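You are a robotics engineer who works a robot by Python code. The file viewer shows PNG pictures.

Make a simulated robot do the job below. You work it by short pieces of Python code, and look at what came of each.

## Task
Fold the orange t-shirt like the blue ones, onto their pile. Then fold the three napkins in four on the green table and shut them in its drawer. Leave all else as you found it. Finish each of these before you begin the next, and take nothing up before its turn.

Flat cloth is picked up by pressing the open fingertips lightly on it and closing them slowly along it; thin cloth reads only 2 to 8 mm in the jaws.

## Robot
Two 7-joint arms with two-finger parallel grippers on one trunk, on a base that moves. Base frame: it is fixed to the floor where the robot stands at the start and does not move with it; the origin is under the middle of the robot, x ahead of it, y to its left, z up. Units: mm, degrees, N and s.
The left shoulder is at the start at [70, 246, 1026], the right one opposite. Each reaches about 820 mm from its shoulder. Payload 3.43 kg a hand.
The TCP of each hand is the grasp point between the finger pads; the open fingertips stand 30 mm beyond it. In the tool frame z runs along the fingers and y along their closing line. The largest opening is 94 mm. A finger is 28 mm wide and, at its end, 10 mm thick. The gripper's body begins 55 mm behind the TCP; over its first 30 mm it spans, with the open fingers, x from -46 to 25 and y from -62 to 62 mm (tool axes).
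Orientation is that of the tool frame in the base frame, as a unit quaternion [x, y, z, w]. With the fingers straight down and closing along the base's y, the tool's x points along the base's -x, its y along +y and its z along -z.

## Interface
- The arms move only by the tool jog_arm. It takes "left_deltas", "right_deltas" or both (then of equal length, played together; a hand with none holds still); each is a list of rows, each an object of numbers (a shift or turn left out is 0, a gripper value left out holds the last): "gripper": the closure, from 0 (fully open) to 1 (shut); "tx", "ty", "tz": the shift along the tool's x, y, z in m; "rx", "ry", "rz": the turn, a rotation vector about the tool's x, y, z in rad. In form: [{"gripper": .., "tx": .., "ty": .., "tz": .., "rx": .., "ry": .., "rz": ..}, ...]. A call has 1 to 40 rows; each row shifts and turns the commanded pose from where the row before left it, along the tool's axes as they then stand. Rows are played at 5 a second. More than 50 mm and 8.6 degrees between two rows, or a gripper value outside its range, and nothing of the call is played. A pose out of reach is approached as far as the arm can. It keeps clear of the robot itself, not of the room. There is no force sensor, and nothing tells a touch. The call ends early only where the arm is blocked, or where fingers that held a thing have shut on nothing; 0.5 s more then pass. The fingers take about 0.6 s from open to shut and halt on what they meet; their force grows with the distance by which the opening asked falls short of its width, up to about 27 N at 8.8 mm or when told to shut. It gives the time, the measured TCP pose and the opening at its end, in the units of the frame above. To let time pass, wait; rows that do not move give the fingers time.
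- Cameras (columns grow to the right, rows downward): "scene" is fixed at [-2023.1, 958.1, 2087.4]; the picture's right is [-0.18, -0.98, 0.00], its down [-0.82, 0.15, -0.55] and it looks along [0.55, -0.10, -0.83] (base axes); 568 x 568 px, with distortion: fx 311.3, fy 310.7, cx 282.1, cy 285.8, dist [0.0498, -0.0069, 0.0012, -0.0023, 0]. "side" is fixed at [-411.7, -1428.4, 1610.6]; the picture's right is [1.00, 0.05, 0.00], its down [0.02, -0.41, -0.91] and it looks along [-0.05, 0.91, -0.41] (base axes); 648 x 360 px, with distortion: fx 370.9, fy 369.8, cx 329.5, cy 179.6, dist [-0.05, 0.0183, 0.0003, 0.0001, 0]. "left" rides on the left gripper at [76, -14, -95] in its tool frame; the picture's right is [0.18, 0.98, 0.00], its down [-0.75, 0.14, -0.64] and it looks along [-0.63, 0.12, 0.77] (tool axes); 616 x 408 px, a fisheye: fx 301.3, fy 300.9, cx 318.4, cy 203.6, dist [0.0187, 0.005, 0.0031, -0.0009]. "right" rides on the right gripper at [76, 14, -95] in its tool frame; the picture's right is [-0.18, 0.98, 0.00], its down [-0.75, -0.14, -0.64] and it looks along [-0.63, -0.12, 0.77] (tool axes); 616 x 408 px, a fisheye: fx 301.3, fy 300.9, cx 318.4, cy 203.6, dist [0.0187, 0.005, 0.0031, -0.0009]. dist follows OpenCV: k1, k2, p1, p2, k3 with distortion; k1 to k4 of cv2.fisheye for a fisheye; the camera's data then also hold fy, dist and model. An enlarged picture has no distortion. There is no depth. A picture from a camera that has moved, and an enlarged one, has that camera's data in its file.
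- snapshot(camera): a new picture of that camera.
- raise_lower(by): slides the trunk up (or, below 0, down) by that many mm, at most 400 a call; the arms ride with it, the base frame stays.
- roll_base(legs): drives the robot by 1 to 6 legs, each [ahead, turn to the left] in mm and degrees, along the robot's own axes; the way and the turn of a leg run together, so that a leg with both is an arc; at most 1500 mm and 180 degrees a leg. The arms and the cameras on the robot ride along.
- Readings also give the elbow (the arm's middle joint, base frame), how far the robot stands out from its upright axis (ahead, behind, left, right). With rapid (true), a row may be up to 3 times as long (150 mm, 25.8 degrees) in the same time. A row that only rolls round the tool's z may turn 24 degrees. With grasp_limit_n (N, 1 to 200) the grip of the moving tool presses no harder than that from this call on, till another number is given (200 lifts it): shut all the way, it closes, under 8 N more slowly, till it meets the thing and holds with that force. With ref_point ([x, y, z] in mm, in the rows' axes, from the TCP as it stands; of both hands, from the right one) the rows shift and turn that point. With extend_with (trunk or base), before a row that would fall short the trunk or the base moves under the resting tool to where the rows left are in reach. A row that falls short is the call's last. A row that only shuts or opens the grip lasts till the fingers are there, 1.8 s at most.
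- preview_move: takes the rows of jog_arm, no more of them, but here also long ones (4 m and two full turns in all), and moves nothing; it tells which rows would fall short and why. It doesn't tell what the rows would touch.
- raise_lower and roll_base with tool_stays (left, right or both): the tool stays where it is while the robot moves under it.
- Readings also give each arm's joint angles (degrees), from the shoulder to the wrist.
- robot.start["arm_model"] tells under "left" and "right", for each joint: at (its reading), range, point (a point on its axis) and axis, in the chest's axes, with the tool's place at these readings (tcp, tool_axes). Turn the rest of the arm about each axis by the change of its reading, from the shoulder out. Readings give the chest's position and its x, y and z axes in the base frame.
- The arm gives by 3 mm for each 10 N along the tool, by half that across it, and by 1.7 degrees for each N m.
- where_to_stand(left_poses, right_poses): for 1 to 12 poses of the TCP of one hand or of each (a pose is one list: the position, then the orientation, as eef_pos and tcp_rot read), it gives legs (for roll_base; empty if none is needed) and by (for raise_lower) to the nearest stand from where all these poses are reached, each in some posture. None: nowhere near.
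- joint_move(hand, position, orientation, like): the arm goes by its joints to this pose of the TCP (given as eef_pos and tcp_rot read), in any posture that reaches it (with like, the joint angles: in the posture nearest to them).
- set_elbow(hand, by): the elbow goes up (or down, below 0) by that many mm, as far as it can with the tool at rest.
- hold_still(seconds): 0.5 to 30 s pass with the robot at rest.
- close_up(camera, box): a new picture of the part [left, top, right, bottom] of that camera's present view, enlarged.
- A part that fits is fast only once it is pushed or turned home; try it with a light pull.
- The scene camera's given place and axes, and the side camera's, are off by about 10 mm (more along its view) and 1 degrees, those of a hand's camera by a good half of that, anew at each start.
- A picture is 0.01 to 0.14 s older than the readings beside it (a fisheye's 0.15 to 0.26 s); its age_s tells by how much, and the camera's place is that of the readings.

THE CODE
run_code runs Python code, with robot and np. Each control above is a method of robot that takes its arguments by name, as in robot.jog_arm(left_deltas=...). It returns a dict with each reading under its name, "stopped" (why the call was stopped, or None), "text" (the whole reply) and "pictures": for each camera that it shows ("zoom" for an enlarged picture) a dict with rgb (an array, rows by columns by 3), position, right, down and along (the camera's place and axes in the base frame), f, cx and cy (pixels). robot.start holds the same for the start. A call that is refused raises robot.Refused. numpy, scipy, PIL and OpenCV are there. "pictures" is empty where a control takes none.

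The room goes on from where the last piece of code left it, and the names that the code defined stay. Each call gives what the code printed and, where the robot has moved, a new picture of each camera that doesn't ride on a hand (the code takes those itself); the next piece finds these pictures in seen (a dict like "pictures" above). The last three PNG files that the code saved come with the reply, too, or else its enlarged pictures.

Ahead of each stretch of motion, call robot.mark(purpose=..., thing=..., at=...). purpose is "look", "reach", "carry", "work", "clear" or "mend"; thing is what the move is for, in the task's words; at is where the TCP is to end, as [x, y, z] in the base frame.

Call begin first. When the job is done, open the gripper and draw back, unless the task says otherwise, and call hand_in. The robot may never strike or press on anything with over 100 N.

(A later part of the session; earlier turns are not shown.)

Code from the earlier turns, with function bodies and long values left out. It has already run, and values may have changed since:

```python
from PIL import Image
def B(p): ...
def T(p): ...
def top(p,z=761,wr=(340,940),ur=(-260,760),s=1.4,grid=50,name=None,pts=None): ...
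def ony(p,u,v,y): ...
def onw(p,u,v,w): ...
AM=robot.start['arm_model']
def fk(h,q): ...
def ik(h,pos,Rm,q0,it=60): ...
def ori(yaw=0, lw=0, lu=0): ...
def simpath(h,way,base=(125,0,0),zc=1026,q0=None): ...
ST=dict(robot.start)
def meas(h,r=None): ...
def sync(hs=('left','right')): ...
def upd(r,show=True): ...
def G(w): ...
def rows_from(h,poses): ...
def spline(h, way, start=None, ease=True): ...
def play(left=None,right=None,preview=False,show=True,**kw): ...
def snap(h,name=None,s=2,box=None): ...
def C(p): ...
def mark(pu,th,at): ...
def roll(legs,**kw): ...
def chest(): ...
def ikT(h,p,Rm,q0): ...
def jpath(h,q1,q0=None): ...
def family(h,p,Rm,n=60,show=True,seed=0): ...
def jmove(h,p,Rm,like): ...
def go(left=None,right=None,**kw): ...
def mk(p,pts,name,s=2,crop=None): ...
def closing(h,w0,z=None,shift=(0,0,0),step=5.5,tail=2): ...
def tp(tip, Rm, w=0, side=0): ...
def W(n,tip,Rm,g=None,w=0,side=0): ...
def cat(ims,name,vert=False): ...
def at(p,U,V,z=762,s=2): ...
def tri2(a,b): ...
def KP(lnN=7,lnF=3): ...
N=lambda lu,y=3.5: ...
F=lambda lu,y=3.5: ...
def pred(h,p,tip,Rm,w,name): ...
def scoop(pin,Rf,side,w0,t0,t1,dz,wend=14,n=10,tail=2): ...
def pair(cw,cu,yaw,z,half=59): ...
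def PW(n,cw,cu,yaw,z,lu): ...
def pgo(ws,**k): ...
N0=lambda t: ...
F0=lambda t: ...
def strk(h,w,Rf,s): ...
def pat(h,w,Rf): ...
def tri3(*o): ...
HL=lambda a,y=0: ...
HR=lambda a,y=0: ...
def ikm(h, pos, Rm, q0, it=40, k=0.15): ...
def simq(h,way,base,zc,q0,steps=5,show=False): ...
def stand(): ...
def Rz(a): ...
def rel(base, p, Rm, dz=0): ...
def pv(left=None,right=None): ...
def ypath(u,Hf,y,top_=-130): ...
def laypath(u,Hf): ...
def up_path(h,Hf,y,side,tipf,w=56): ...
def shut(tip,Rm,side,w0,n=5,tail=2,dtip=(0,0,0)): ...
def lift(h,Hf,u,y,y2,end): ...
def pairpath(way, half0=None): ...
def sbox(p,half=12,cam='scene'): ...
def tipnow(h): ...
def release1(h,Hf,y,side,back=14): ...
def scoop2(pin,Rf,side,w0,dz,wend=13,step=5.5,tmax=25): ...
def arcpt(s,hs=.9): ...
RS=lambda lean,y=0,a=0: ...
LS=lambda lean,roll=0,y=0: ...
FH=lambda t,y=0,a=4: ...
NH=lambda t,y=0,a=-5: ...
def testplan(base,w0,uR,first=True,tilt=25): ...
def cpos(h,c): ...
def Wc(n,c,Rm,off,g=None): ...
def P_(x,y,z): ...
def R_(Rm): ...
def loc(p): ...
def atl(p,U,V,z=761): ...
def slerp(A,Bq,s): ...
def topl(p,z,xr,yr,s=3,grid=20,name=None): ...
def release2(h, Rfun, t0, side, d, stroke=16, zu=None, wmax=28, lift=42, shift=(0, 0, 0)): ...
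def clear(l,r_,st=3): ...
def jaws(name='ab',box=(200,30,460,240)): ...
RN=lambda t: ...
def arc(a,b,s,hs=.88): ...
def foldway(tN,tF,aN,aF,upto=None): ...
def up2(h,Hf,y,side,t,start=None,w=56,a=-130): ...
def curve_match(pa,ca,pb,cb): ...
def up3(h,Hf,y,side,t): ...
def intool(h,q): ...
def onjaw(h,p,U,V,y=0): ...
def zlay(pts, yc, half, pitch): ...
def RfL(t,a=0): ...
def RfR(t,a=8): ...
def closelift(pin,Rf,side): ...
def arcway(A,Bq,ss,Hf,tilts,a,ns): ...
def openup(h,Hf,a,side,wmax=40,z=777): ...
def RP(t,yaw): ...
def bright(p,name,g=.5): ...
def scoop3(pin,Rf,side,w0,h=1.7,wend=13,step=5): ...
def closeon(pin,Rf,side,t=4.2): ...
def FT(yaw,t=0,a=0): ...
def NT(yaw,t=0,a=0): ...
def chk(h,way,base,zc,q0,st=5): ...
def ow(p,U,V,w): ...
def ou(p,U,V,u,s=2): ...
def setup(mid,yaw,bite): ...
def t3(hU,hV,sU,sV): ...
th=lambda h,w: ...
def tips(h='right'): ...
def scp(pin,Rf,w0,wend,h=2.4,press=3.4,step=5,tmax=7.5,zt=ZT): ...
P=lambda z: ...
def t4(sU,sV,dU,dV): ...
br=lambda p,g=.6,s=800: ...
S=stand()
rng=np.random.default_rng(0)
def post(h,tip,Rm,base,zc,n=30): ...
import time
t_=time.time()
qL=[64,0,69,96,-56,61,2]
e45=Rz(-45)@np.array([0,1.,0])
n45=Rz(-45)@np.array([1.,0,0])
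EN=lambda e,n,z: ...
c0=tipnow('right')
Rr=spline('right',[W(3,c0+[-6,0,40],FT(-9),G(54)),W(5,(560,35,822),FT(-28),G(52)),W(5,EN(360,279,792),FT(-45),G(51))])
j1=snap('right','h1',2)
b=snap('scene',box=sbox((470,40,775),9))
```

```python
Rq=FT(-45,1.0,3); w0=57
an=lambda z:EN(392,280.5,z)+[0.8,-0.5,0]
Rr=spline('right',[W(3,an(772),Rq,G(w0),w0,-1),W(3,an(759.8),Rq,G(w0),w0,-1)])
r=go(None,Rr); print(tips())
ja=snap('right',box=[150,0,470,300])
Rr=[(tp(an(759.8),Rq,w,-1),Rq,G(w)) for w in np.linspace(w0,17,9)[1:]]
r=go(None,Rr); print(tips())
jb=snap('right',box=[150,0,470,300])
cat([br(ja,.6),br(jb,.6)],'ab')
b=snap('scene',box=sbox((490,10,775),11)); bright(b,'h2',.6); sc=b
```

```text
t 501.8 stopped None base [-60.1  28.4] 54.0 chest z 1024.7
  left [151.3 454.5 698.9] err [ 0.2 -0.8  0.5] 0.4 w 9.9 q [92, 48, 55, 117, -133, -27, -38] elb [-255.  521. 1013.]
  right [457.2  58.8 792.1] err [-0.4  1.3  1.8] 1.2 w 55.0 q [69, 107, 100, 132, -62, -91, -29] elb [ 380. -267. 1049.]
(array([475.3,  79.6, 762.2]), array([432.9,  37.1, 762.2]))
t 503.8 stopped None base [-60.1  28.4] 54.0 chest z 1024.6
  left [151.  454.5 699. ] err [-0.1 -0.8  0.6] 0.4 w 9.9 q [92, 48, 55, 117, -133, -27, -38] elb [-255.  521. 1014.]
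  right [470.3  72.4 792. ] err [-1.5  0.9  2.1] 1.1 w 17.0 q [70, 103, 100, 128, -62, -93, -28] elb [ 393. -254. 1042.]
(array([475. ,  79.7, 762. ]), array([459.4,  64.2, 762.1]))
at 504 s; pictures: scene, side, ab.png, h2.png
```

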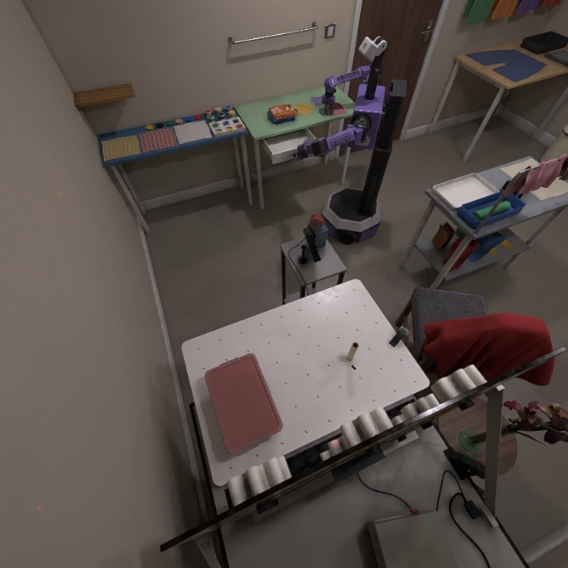

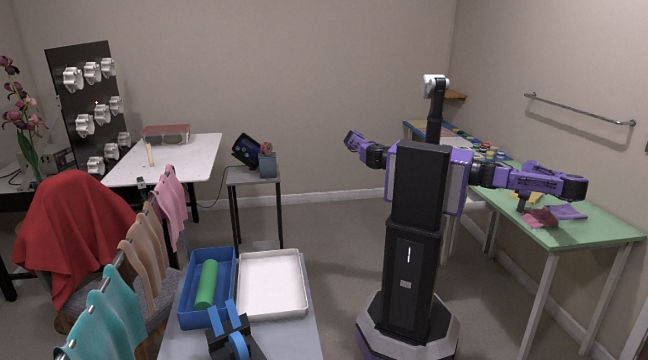

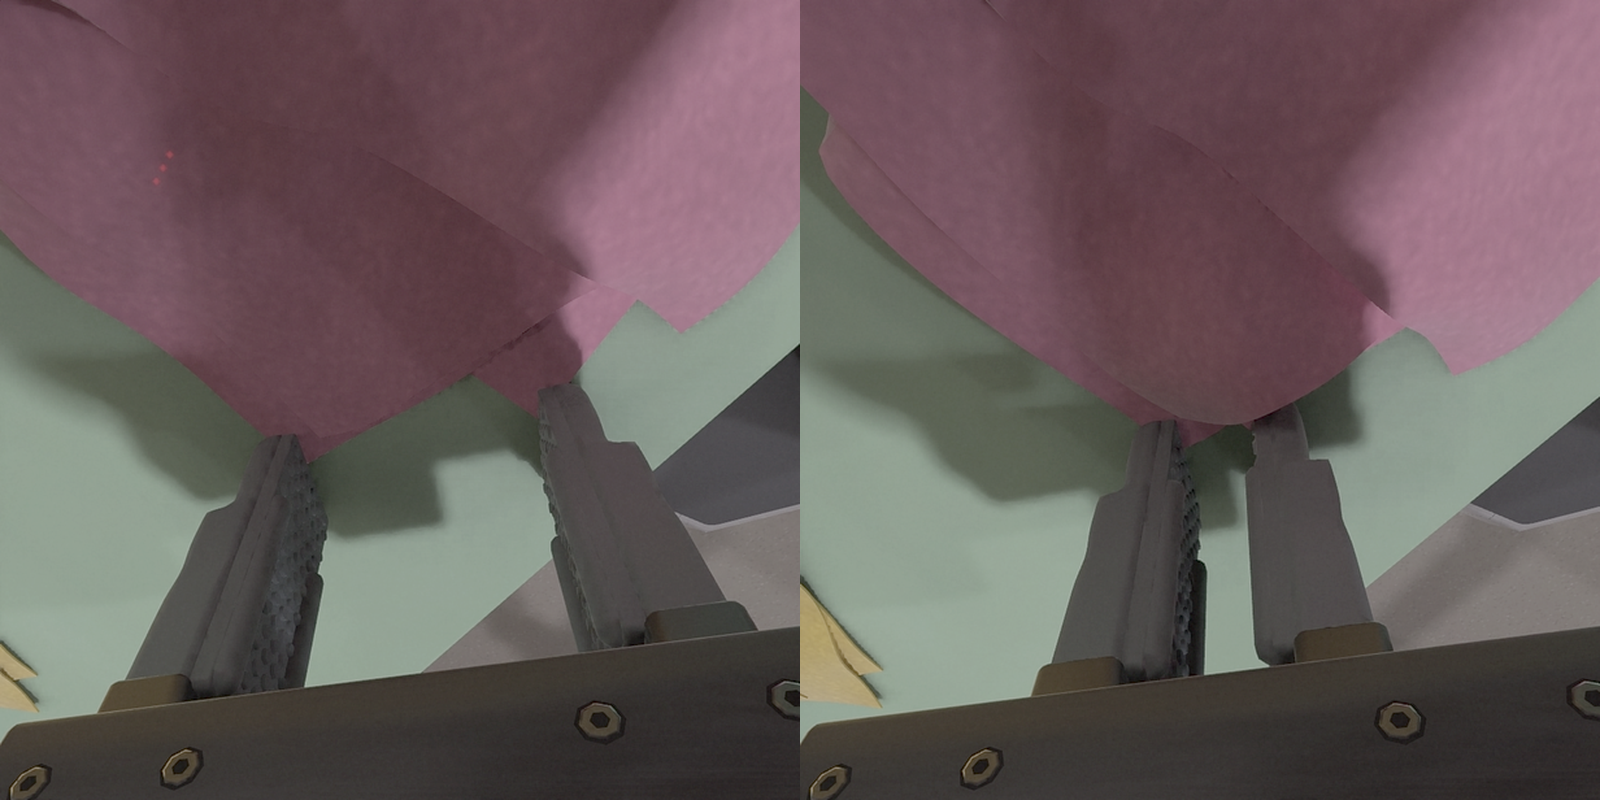

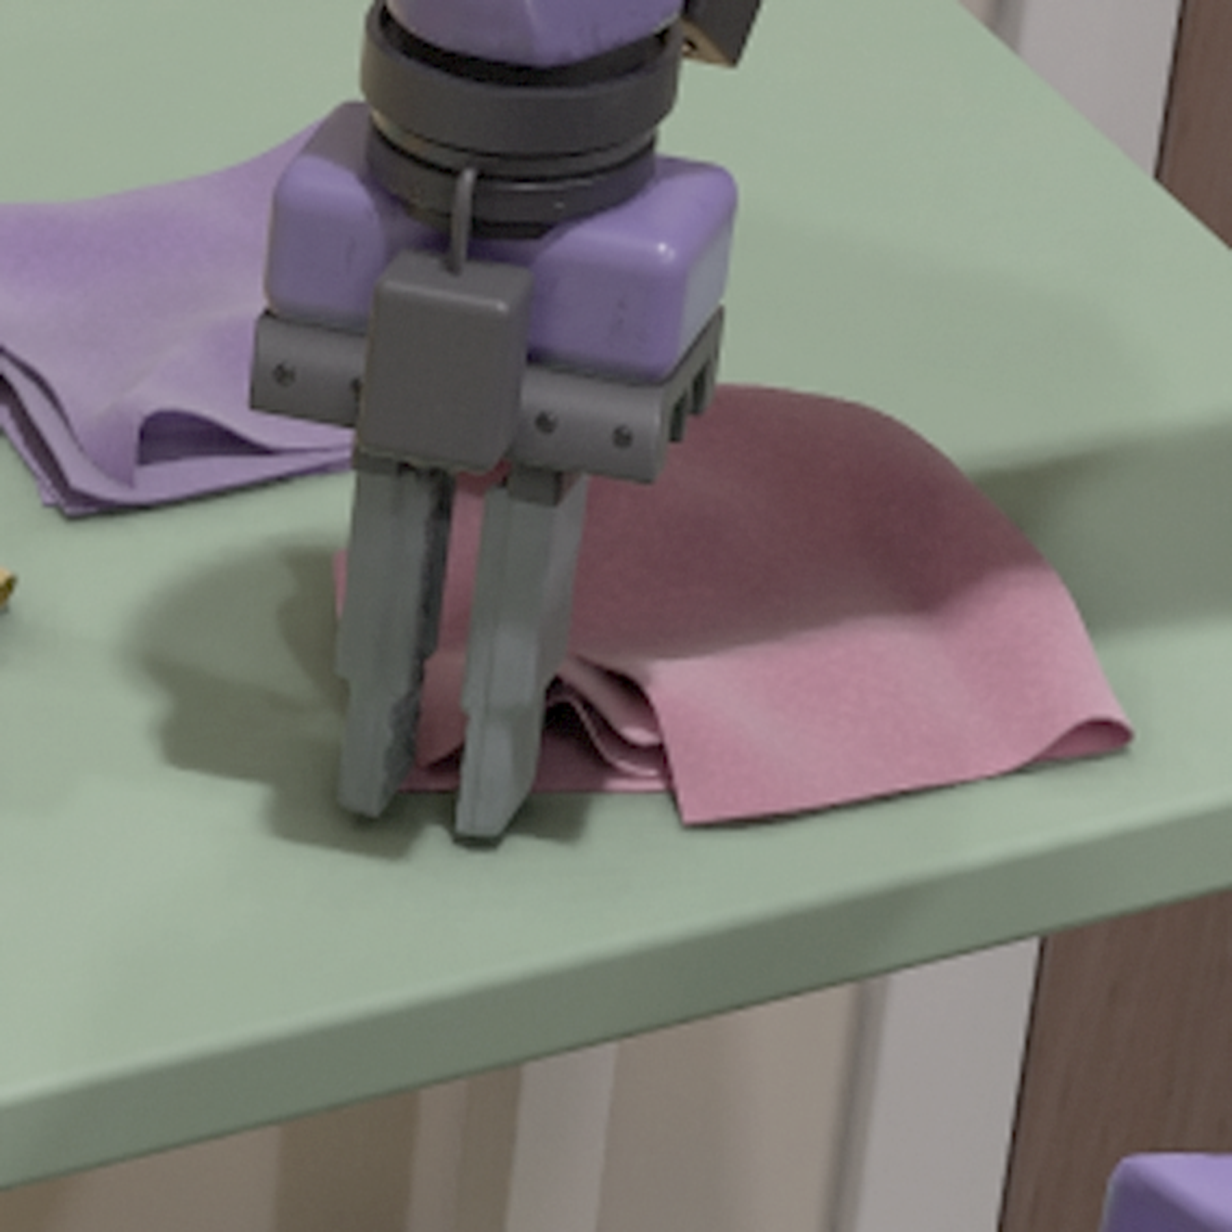

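```python
c0=tipnow('right')
Rr=spline('right',[W(3,c0+[-3,3,35],FT(-42),G(22)),W(5,(540,150,835),FT(-5),G(40)),W(5,(598,212,838),FT(37),G(60))])
print(simq('right',[(x[0],x[1]) for x in (Rr[7],Rr[-1])],stand(),1025,ST['right_joint angles'],4,True))
mark('reach','yellow napkin',Rr[-1][0])
r=go(None,Rr); print(tips())
j1=snap('right','h1',2)
top(C(j1),z=764,wr=(470,750),ur=(80,370),s=4,grid=20,name='t1')
b=snap('scene',box=sbox((540,100,775),22)); bright(b,'h2',.6); sc=b
```

```text
right [540. 150. 865.] err 0.1 [  93.   83.   92.  108.  -50. -116.  -57.] marg 36.0 4 elbow [ 449. -172. 1029.] wrist [ 540.  150. 1055.]
right [598. 212. 868.] err 0.1 [  97.   67.   87.   85.  -50. -114. -107.] marg 50.0 6 elbow [ 469.  -97. 1039.] wrist [ 598.  212. 1058.]
(np.float64(0.11657352928881973), np.float64(36.2747881476744), array([  96.6,   67.1,   86.6,   85.5,  -50.2, -113.7, -107.2]))
t 507.0 stopped None base [-60.1  28.4] 54.0 chest z 1024.4
  left [151.3 454.5 699. ] err [ 0.2 -0.8  0.6] 0.4 w 9.9 q [92, 48, 55, 117, -132, -27, -38] elb [-255.  521. 1014.]
  right [597.7 211.7 870.9] err [-0.3 -0.3  2.9] 1.2 w 60.2 q [74, 66, 116, 86, -53, -125, -102] elb [466. -95. 999.]
(array([579.5, 236.3, 841.4]), array([618.8, 184.3, 840.3]))
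at 507 s; pictures: scene, side, h1.png, t1.png, h2.png
```

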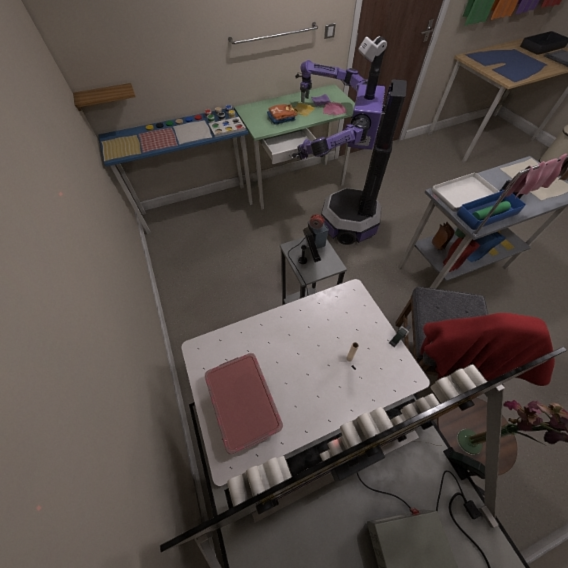

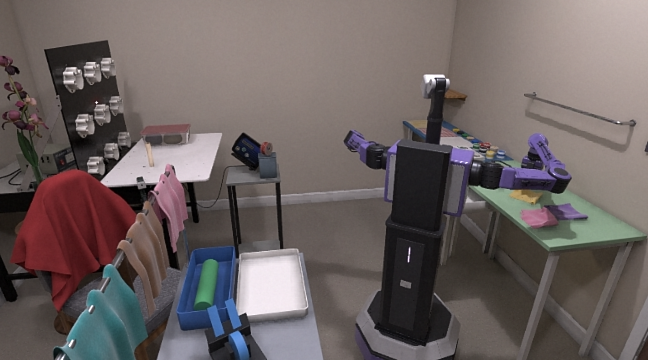

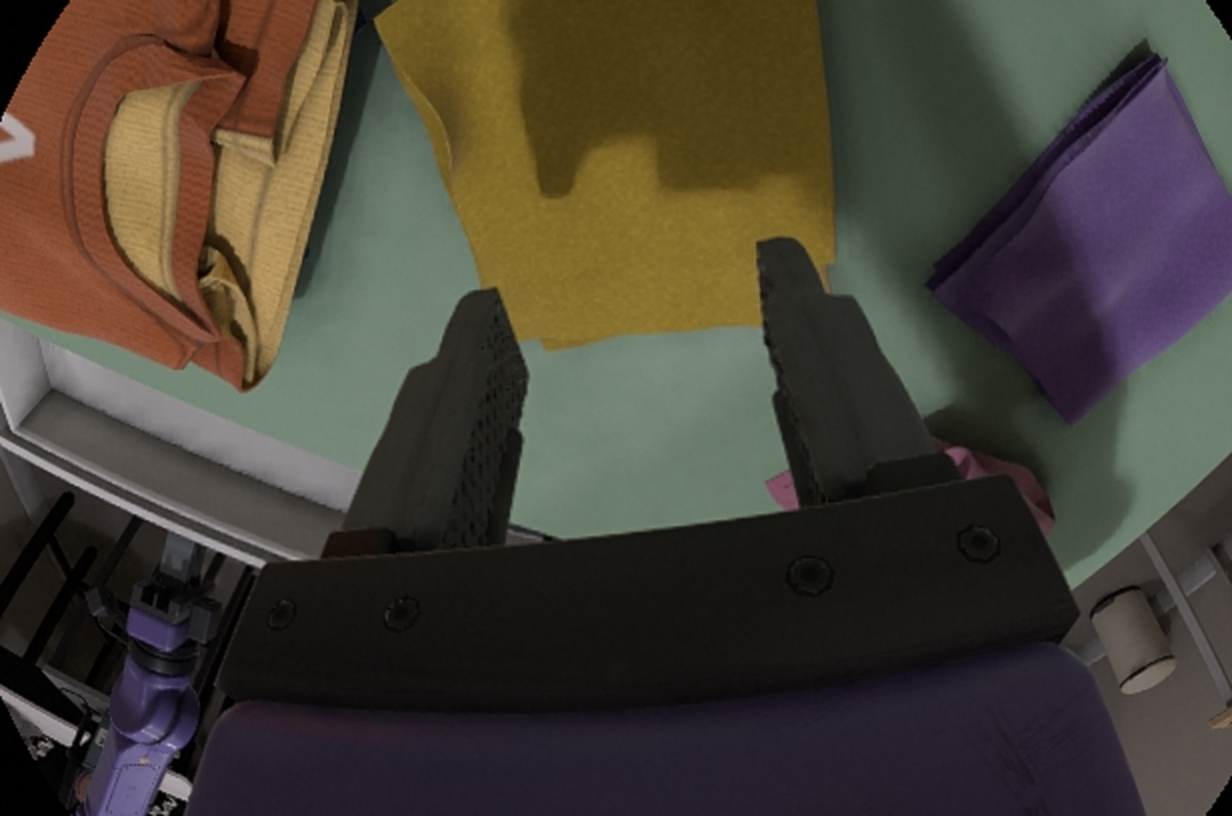

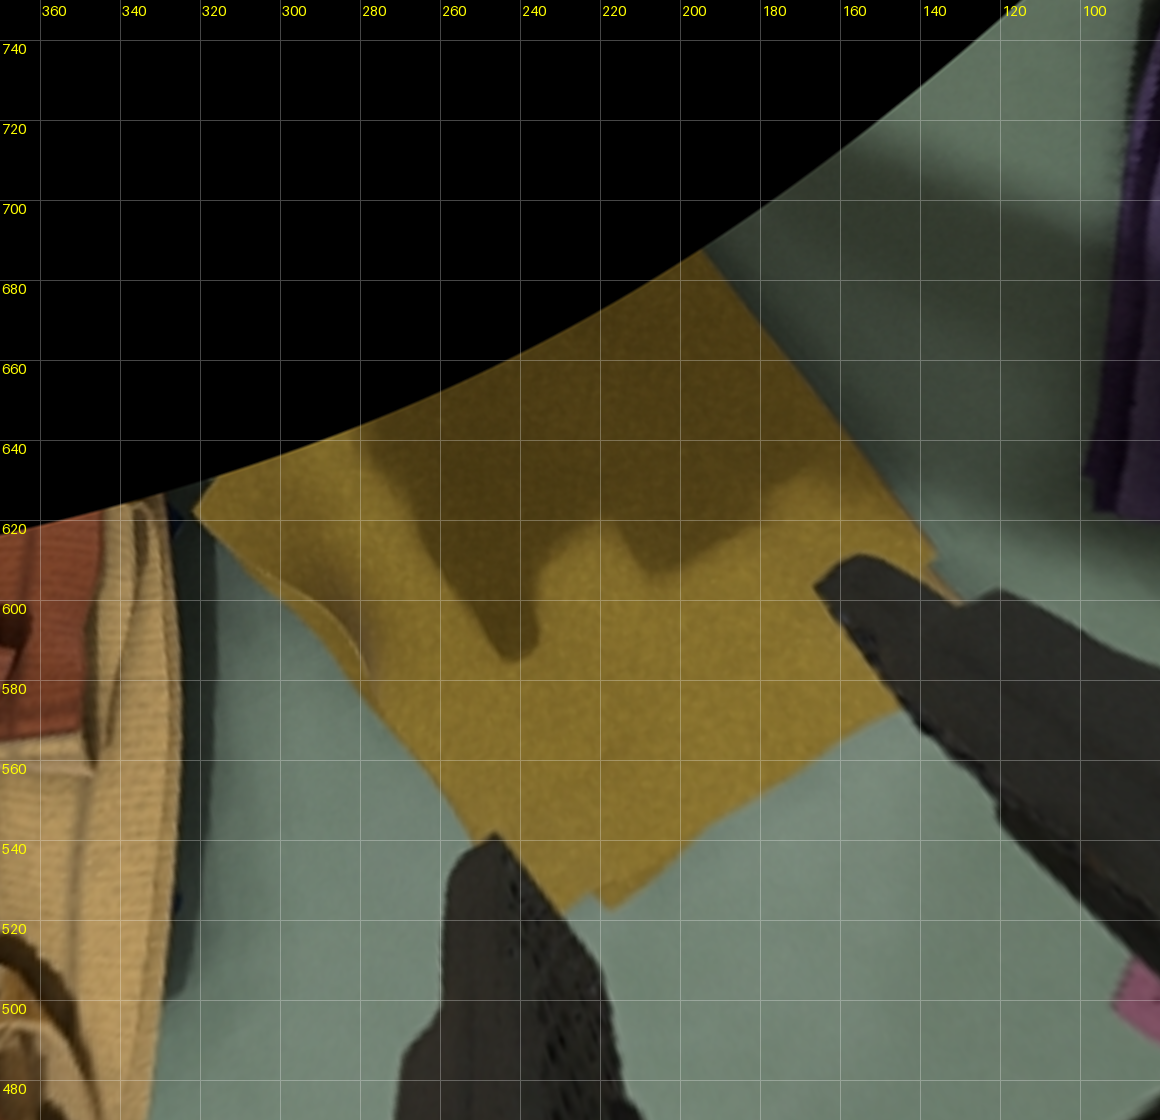

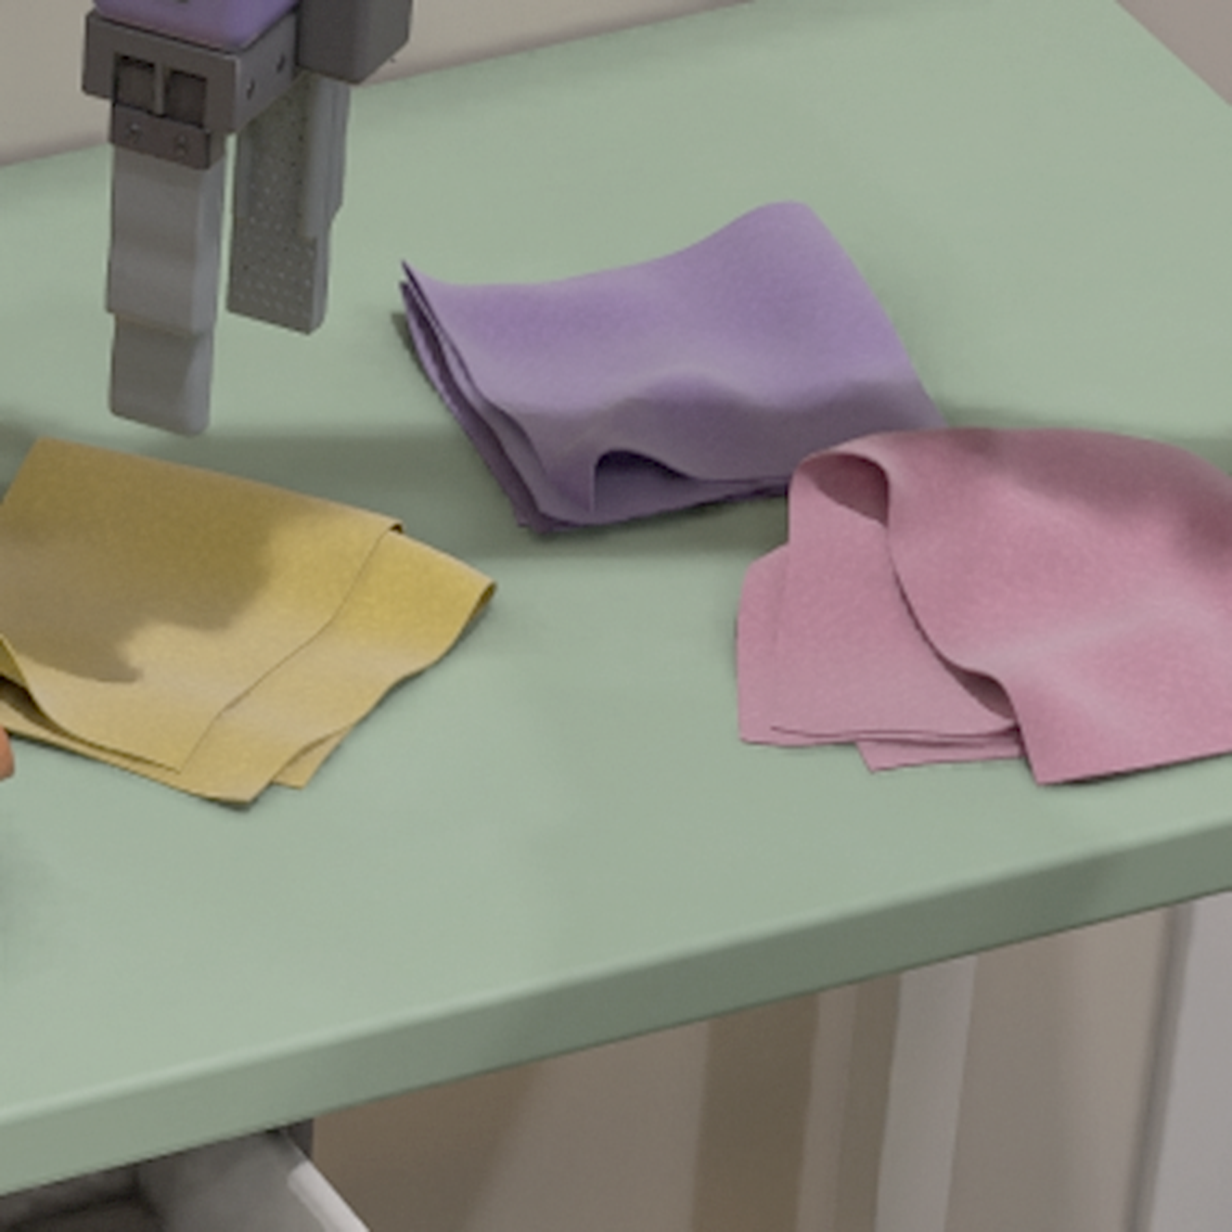

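```python
wS=50; cY=np.array([604,237,0.])
Rr=spline('right',[W(4,cY+[0,0,778],FT(37,1),G(wS)),W(3,cY+[0,0,760.5],FT(37,1),G(wS))])
r=go(None,Rr); print(tips())
ja=snap('right'); sa=snap('scene',box=sbox((590,225,775),12))
Rr=spline('right',[W(4,(588,226,760.5),FT(25,1)),W(7,(560,216,760.5),FT(-15,1))])
mark('carry','yellow napkin',Rr[-1][0])
r=go(None,Rr); print(tips())
jb=snap('right'); sb=snap('scene',box=sbox((560,216,775),12))
cat([br(sa),br(sb)],'h2')
cat([Image.fromarray(x['rgb']).resize((924,612),Image.LANCZOS) for x in(ja,jb)],'ab')
```

```text
t 508.7 stopped None base [-60.1  28.4] 54.0 chest z 1024.2
  left [151.2 454.6 699. ] err [ 0.1 -0.7  0.6] 0.4 w 9.9 q [92, 48, 55, 117, -132, -27, -38] elb [-255.  521. 1014.]
  right [603.4 238.6 794.3] err [-0.3  1.2  3.8] 1.5 w 50.2 q [67, 60, 116, 80, -65, -113, -109] elb [465. -70. 971.]
(array([588.5, 259. , 764.4]), array([621.9, 215. , 764.2]))
t 511.6 stopped None base [-60.1  28.4] 54.0 chest z 1024.3
  left [151.4 454.5 698.9] err [ 0.3 -0.8  0.5] 0.4 w 9.9 q [92, 48, 55, 117, -132, -27, -38] elb [-255.  521. 1014.]
  right [560.  217.7 793.8] err [-0.2  1.2  3.3] 1.2 w 50.2 q [70, 68, 108, 94, -62, -109, -52] elb [ 464. -105.  987.]
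(array([566.3, 242. , 763.8]), array([552. , 188.7, 763.7]))
at 512 s; pictures: scene, side, h2.png, ab.png
```

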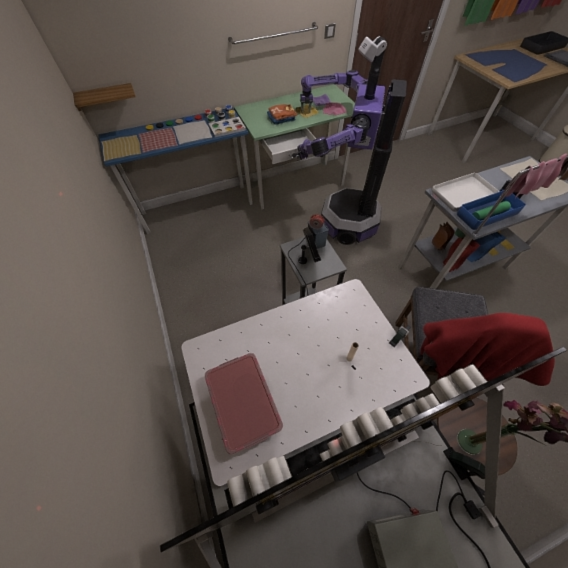

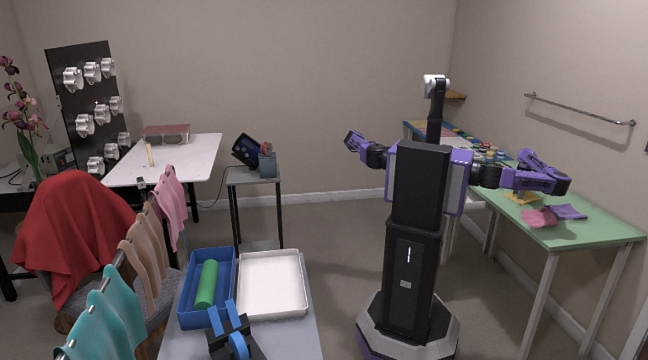

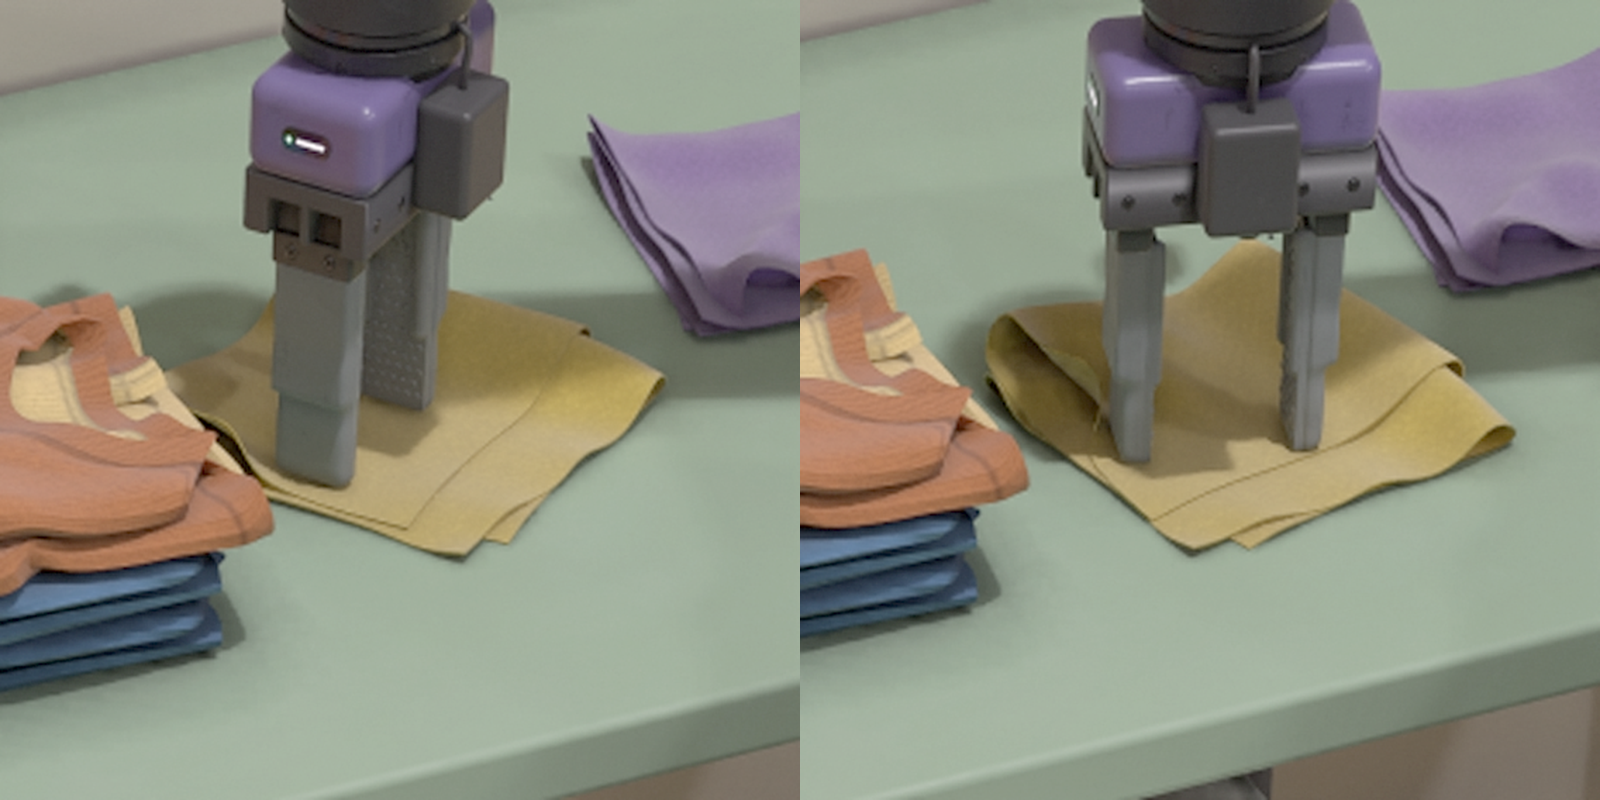

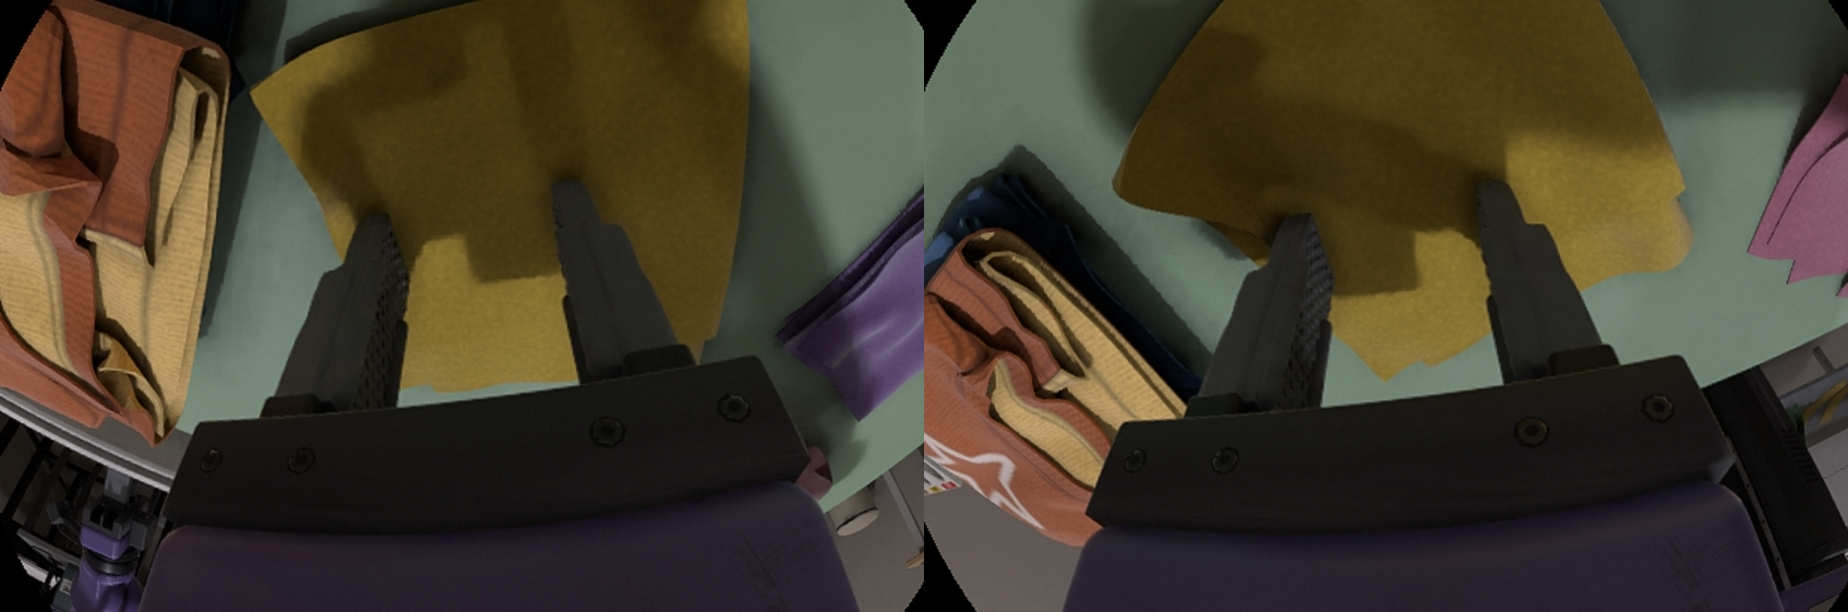

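```python
b=snap('scene',box=sbox((570,216,775),9)); bright(b,'h2',.6); sc=b
z1=snap('side','h3',2,box=[495,180,559,216])
top(C(jb),z=764,wr=(440,720),ur=(70,360),s=4,grid=20,name='t1')
```

```text
at 512 s; pictures: h2.png, h3.png, t1.png
```

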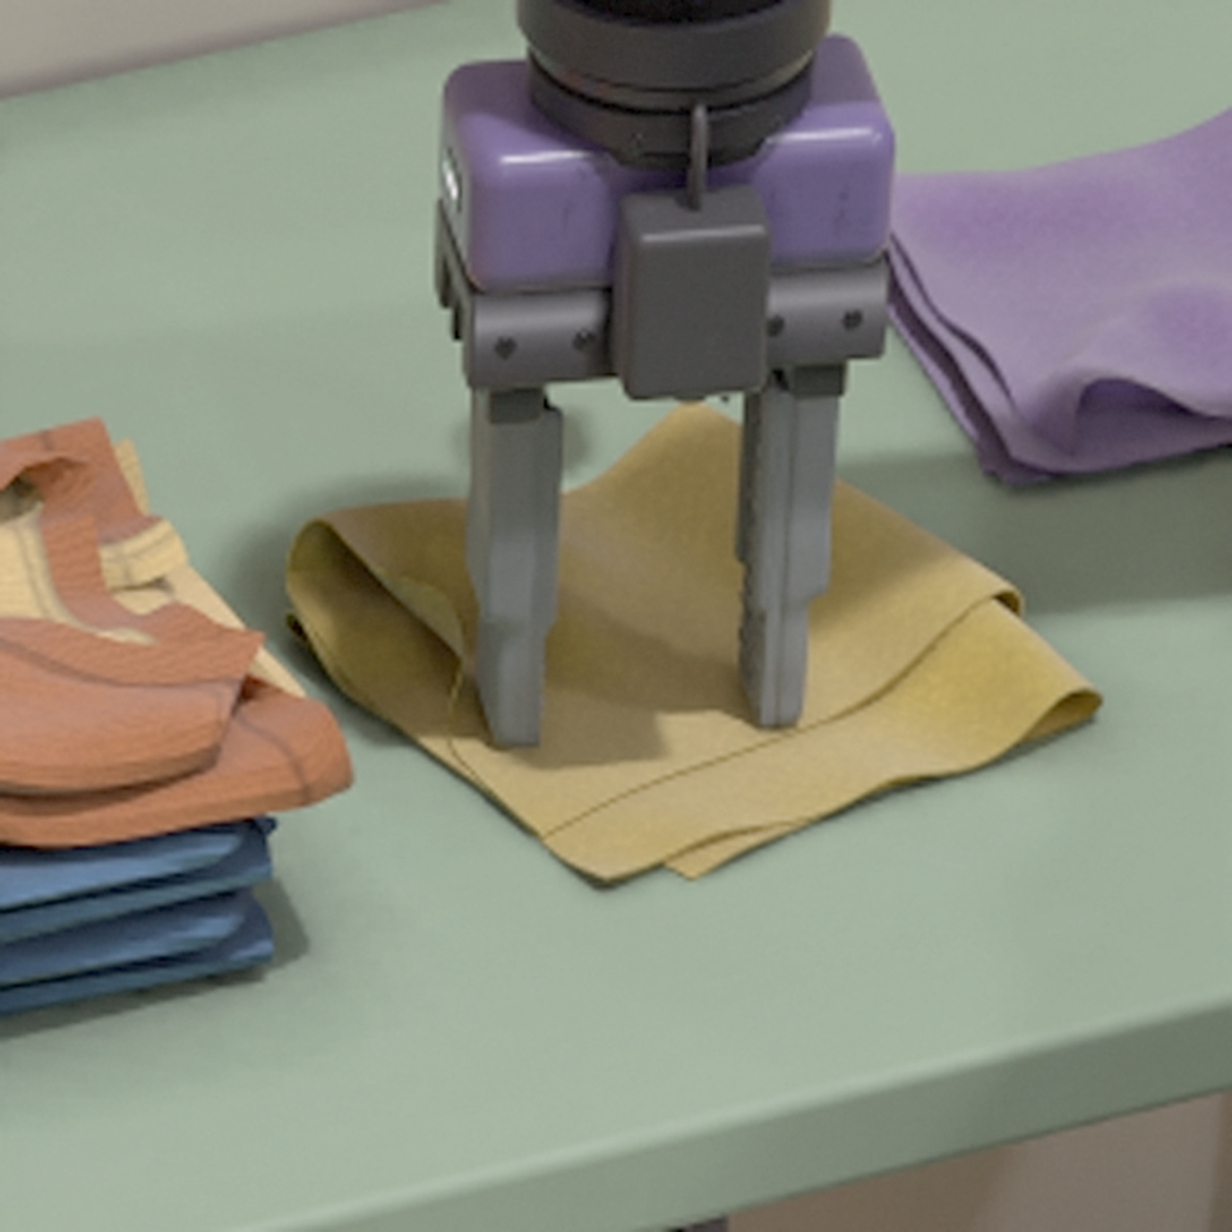

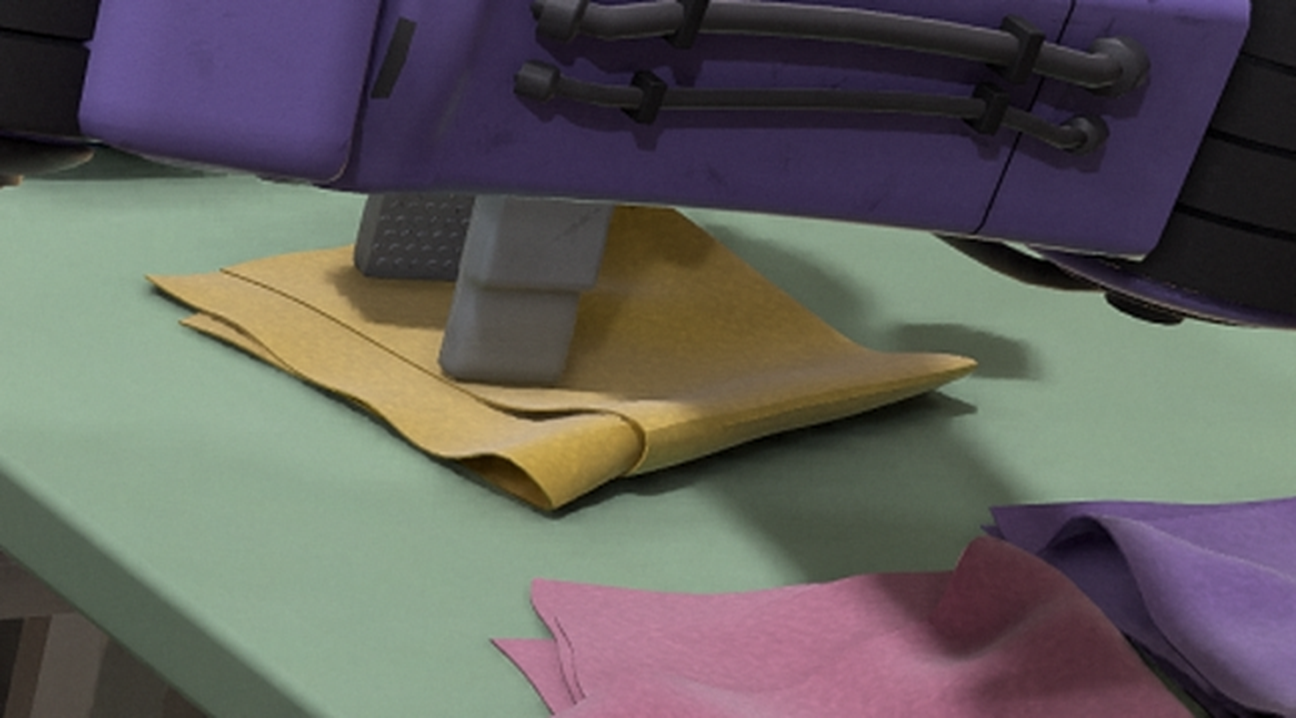

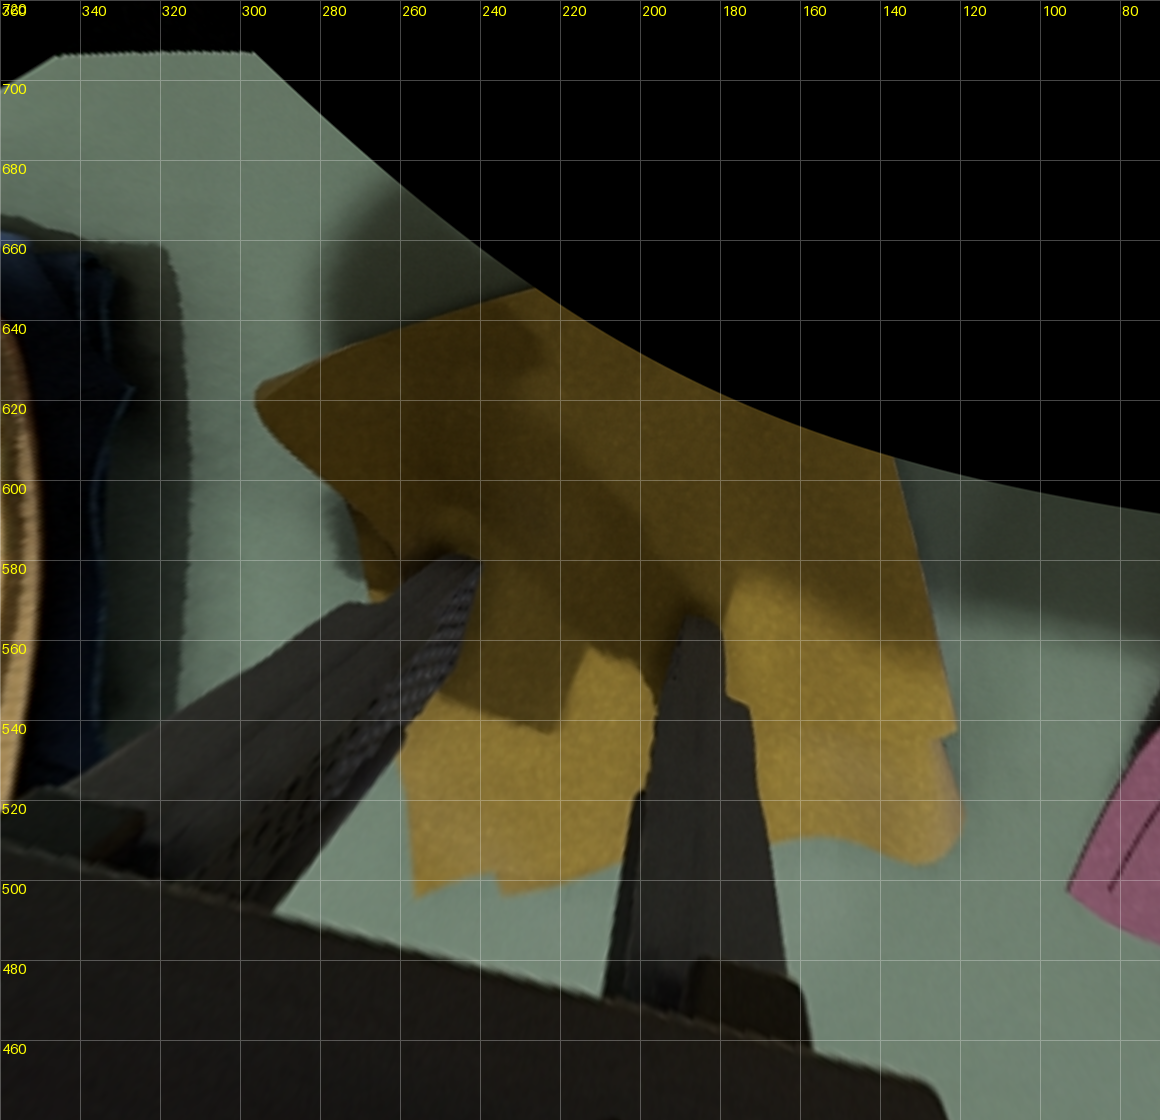

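```python
wS=74; cY=np.array([583,211,0.]); c0=tipnow('right')
Rr=spline('right',[W(2,c0+[2,0,24],FT(-24),G(54)),W(7,cY+[0,0,790],FT(-78),G(wS)),W(4,cY+[0,0,758.5],FT(-78),G(wS))])
r=go(None,Rr); print(tips())
ja=snap('right'); sa=snap('scene',box=sbox((570,211,775),12))
Rr=spline('right',[W(8,(562,210,758.5),FT(-118))])
mark('carry','yellow napkin',Rr[-1][0])
r=go(None,Rr); print(tips())
jb=snap('right'); sb=snap('scene',box=sbox((560,211,775),12))
cat([br(sa),br(sb)],'h2')
cat([Image.fromarray(x['rgb']).resize((924,612),Image.LANCZOS) for x in(ja,jb)],'ab')
```

```text
t 514.6 stopped None base [-60.1  28.4] 54.0 chest z 1024.3
  left [151.3 454.5 698.9] err [ 0.2 -0.8  0.5] 0.4 w 9.9 q [92, 48, 55, 117, -132, -27, -38] elb [-255.  521. 1013.]
  right [582.5 212.  793.2] err [-0.5  1.   4.7] 1.4 w 74.2 q [74, 69, 103, 90, -62, -106, 6] elb [ 465. -107.  995.]
(array([618.6, 220.6, 763.2]), array([541.2, 203.9, 763.2]))
t 516.7 stopped None base [-60.1  28.4] 54.0 chest z 1024.7
  left [151.3 454.5 698.9] err [ 0.2 -0.8  0.5] 0.4 w 9.9 q [92, 48, 55, 117, -133, -27, -38] elb [-255.  521. 1014.]
  right [561.6 211.6 792.9] err [-0.4  1.6  4.4] 1.3 w 74.2 q [76, 70, 100, 95, -62, -104, 49] elb [ 464. -113. 1000.]
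(array([594.6, 194.8, 762.8]), array([524.6, 232. , 763. ]))
at 517 s; pictures: scene, side, h2.png, ab.png
```

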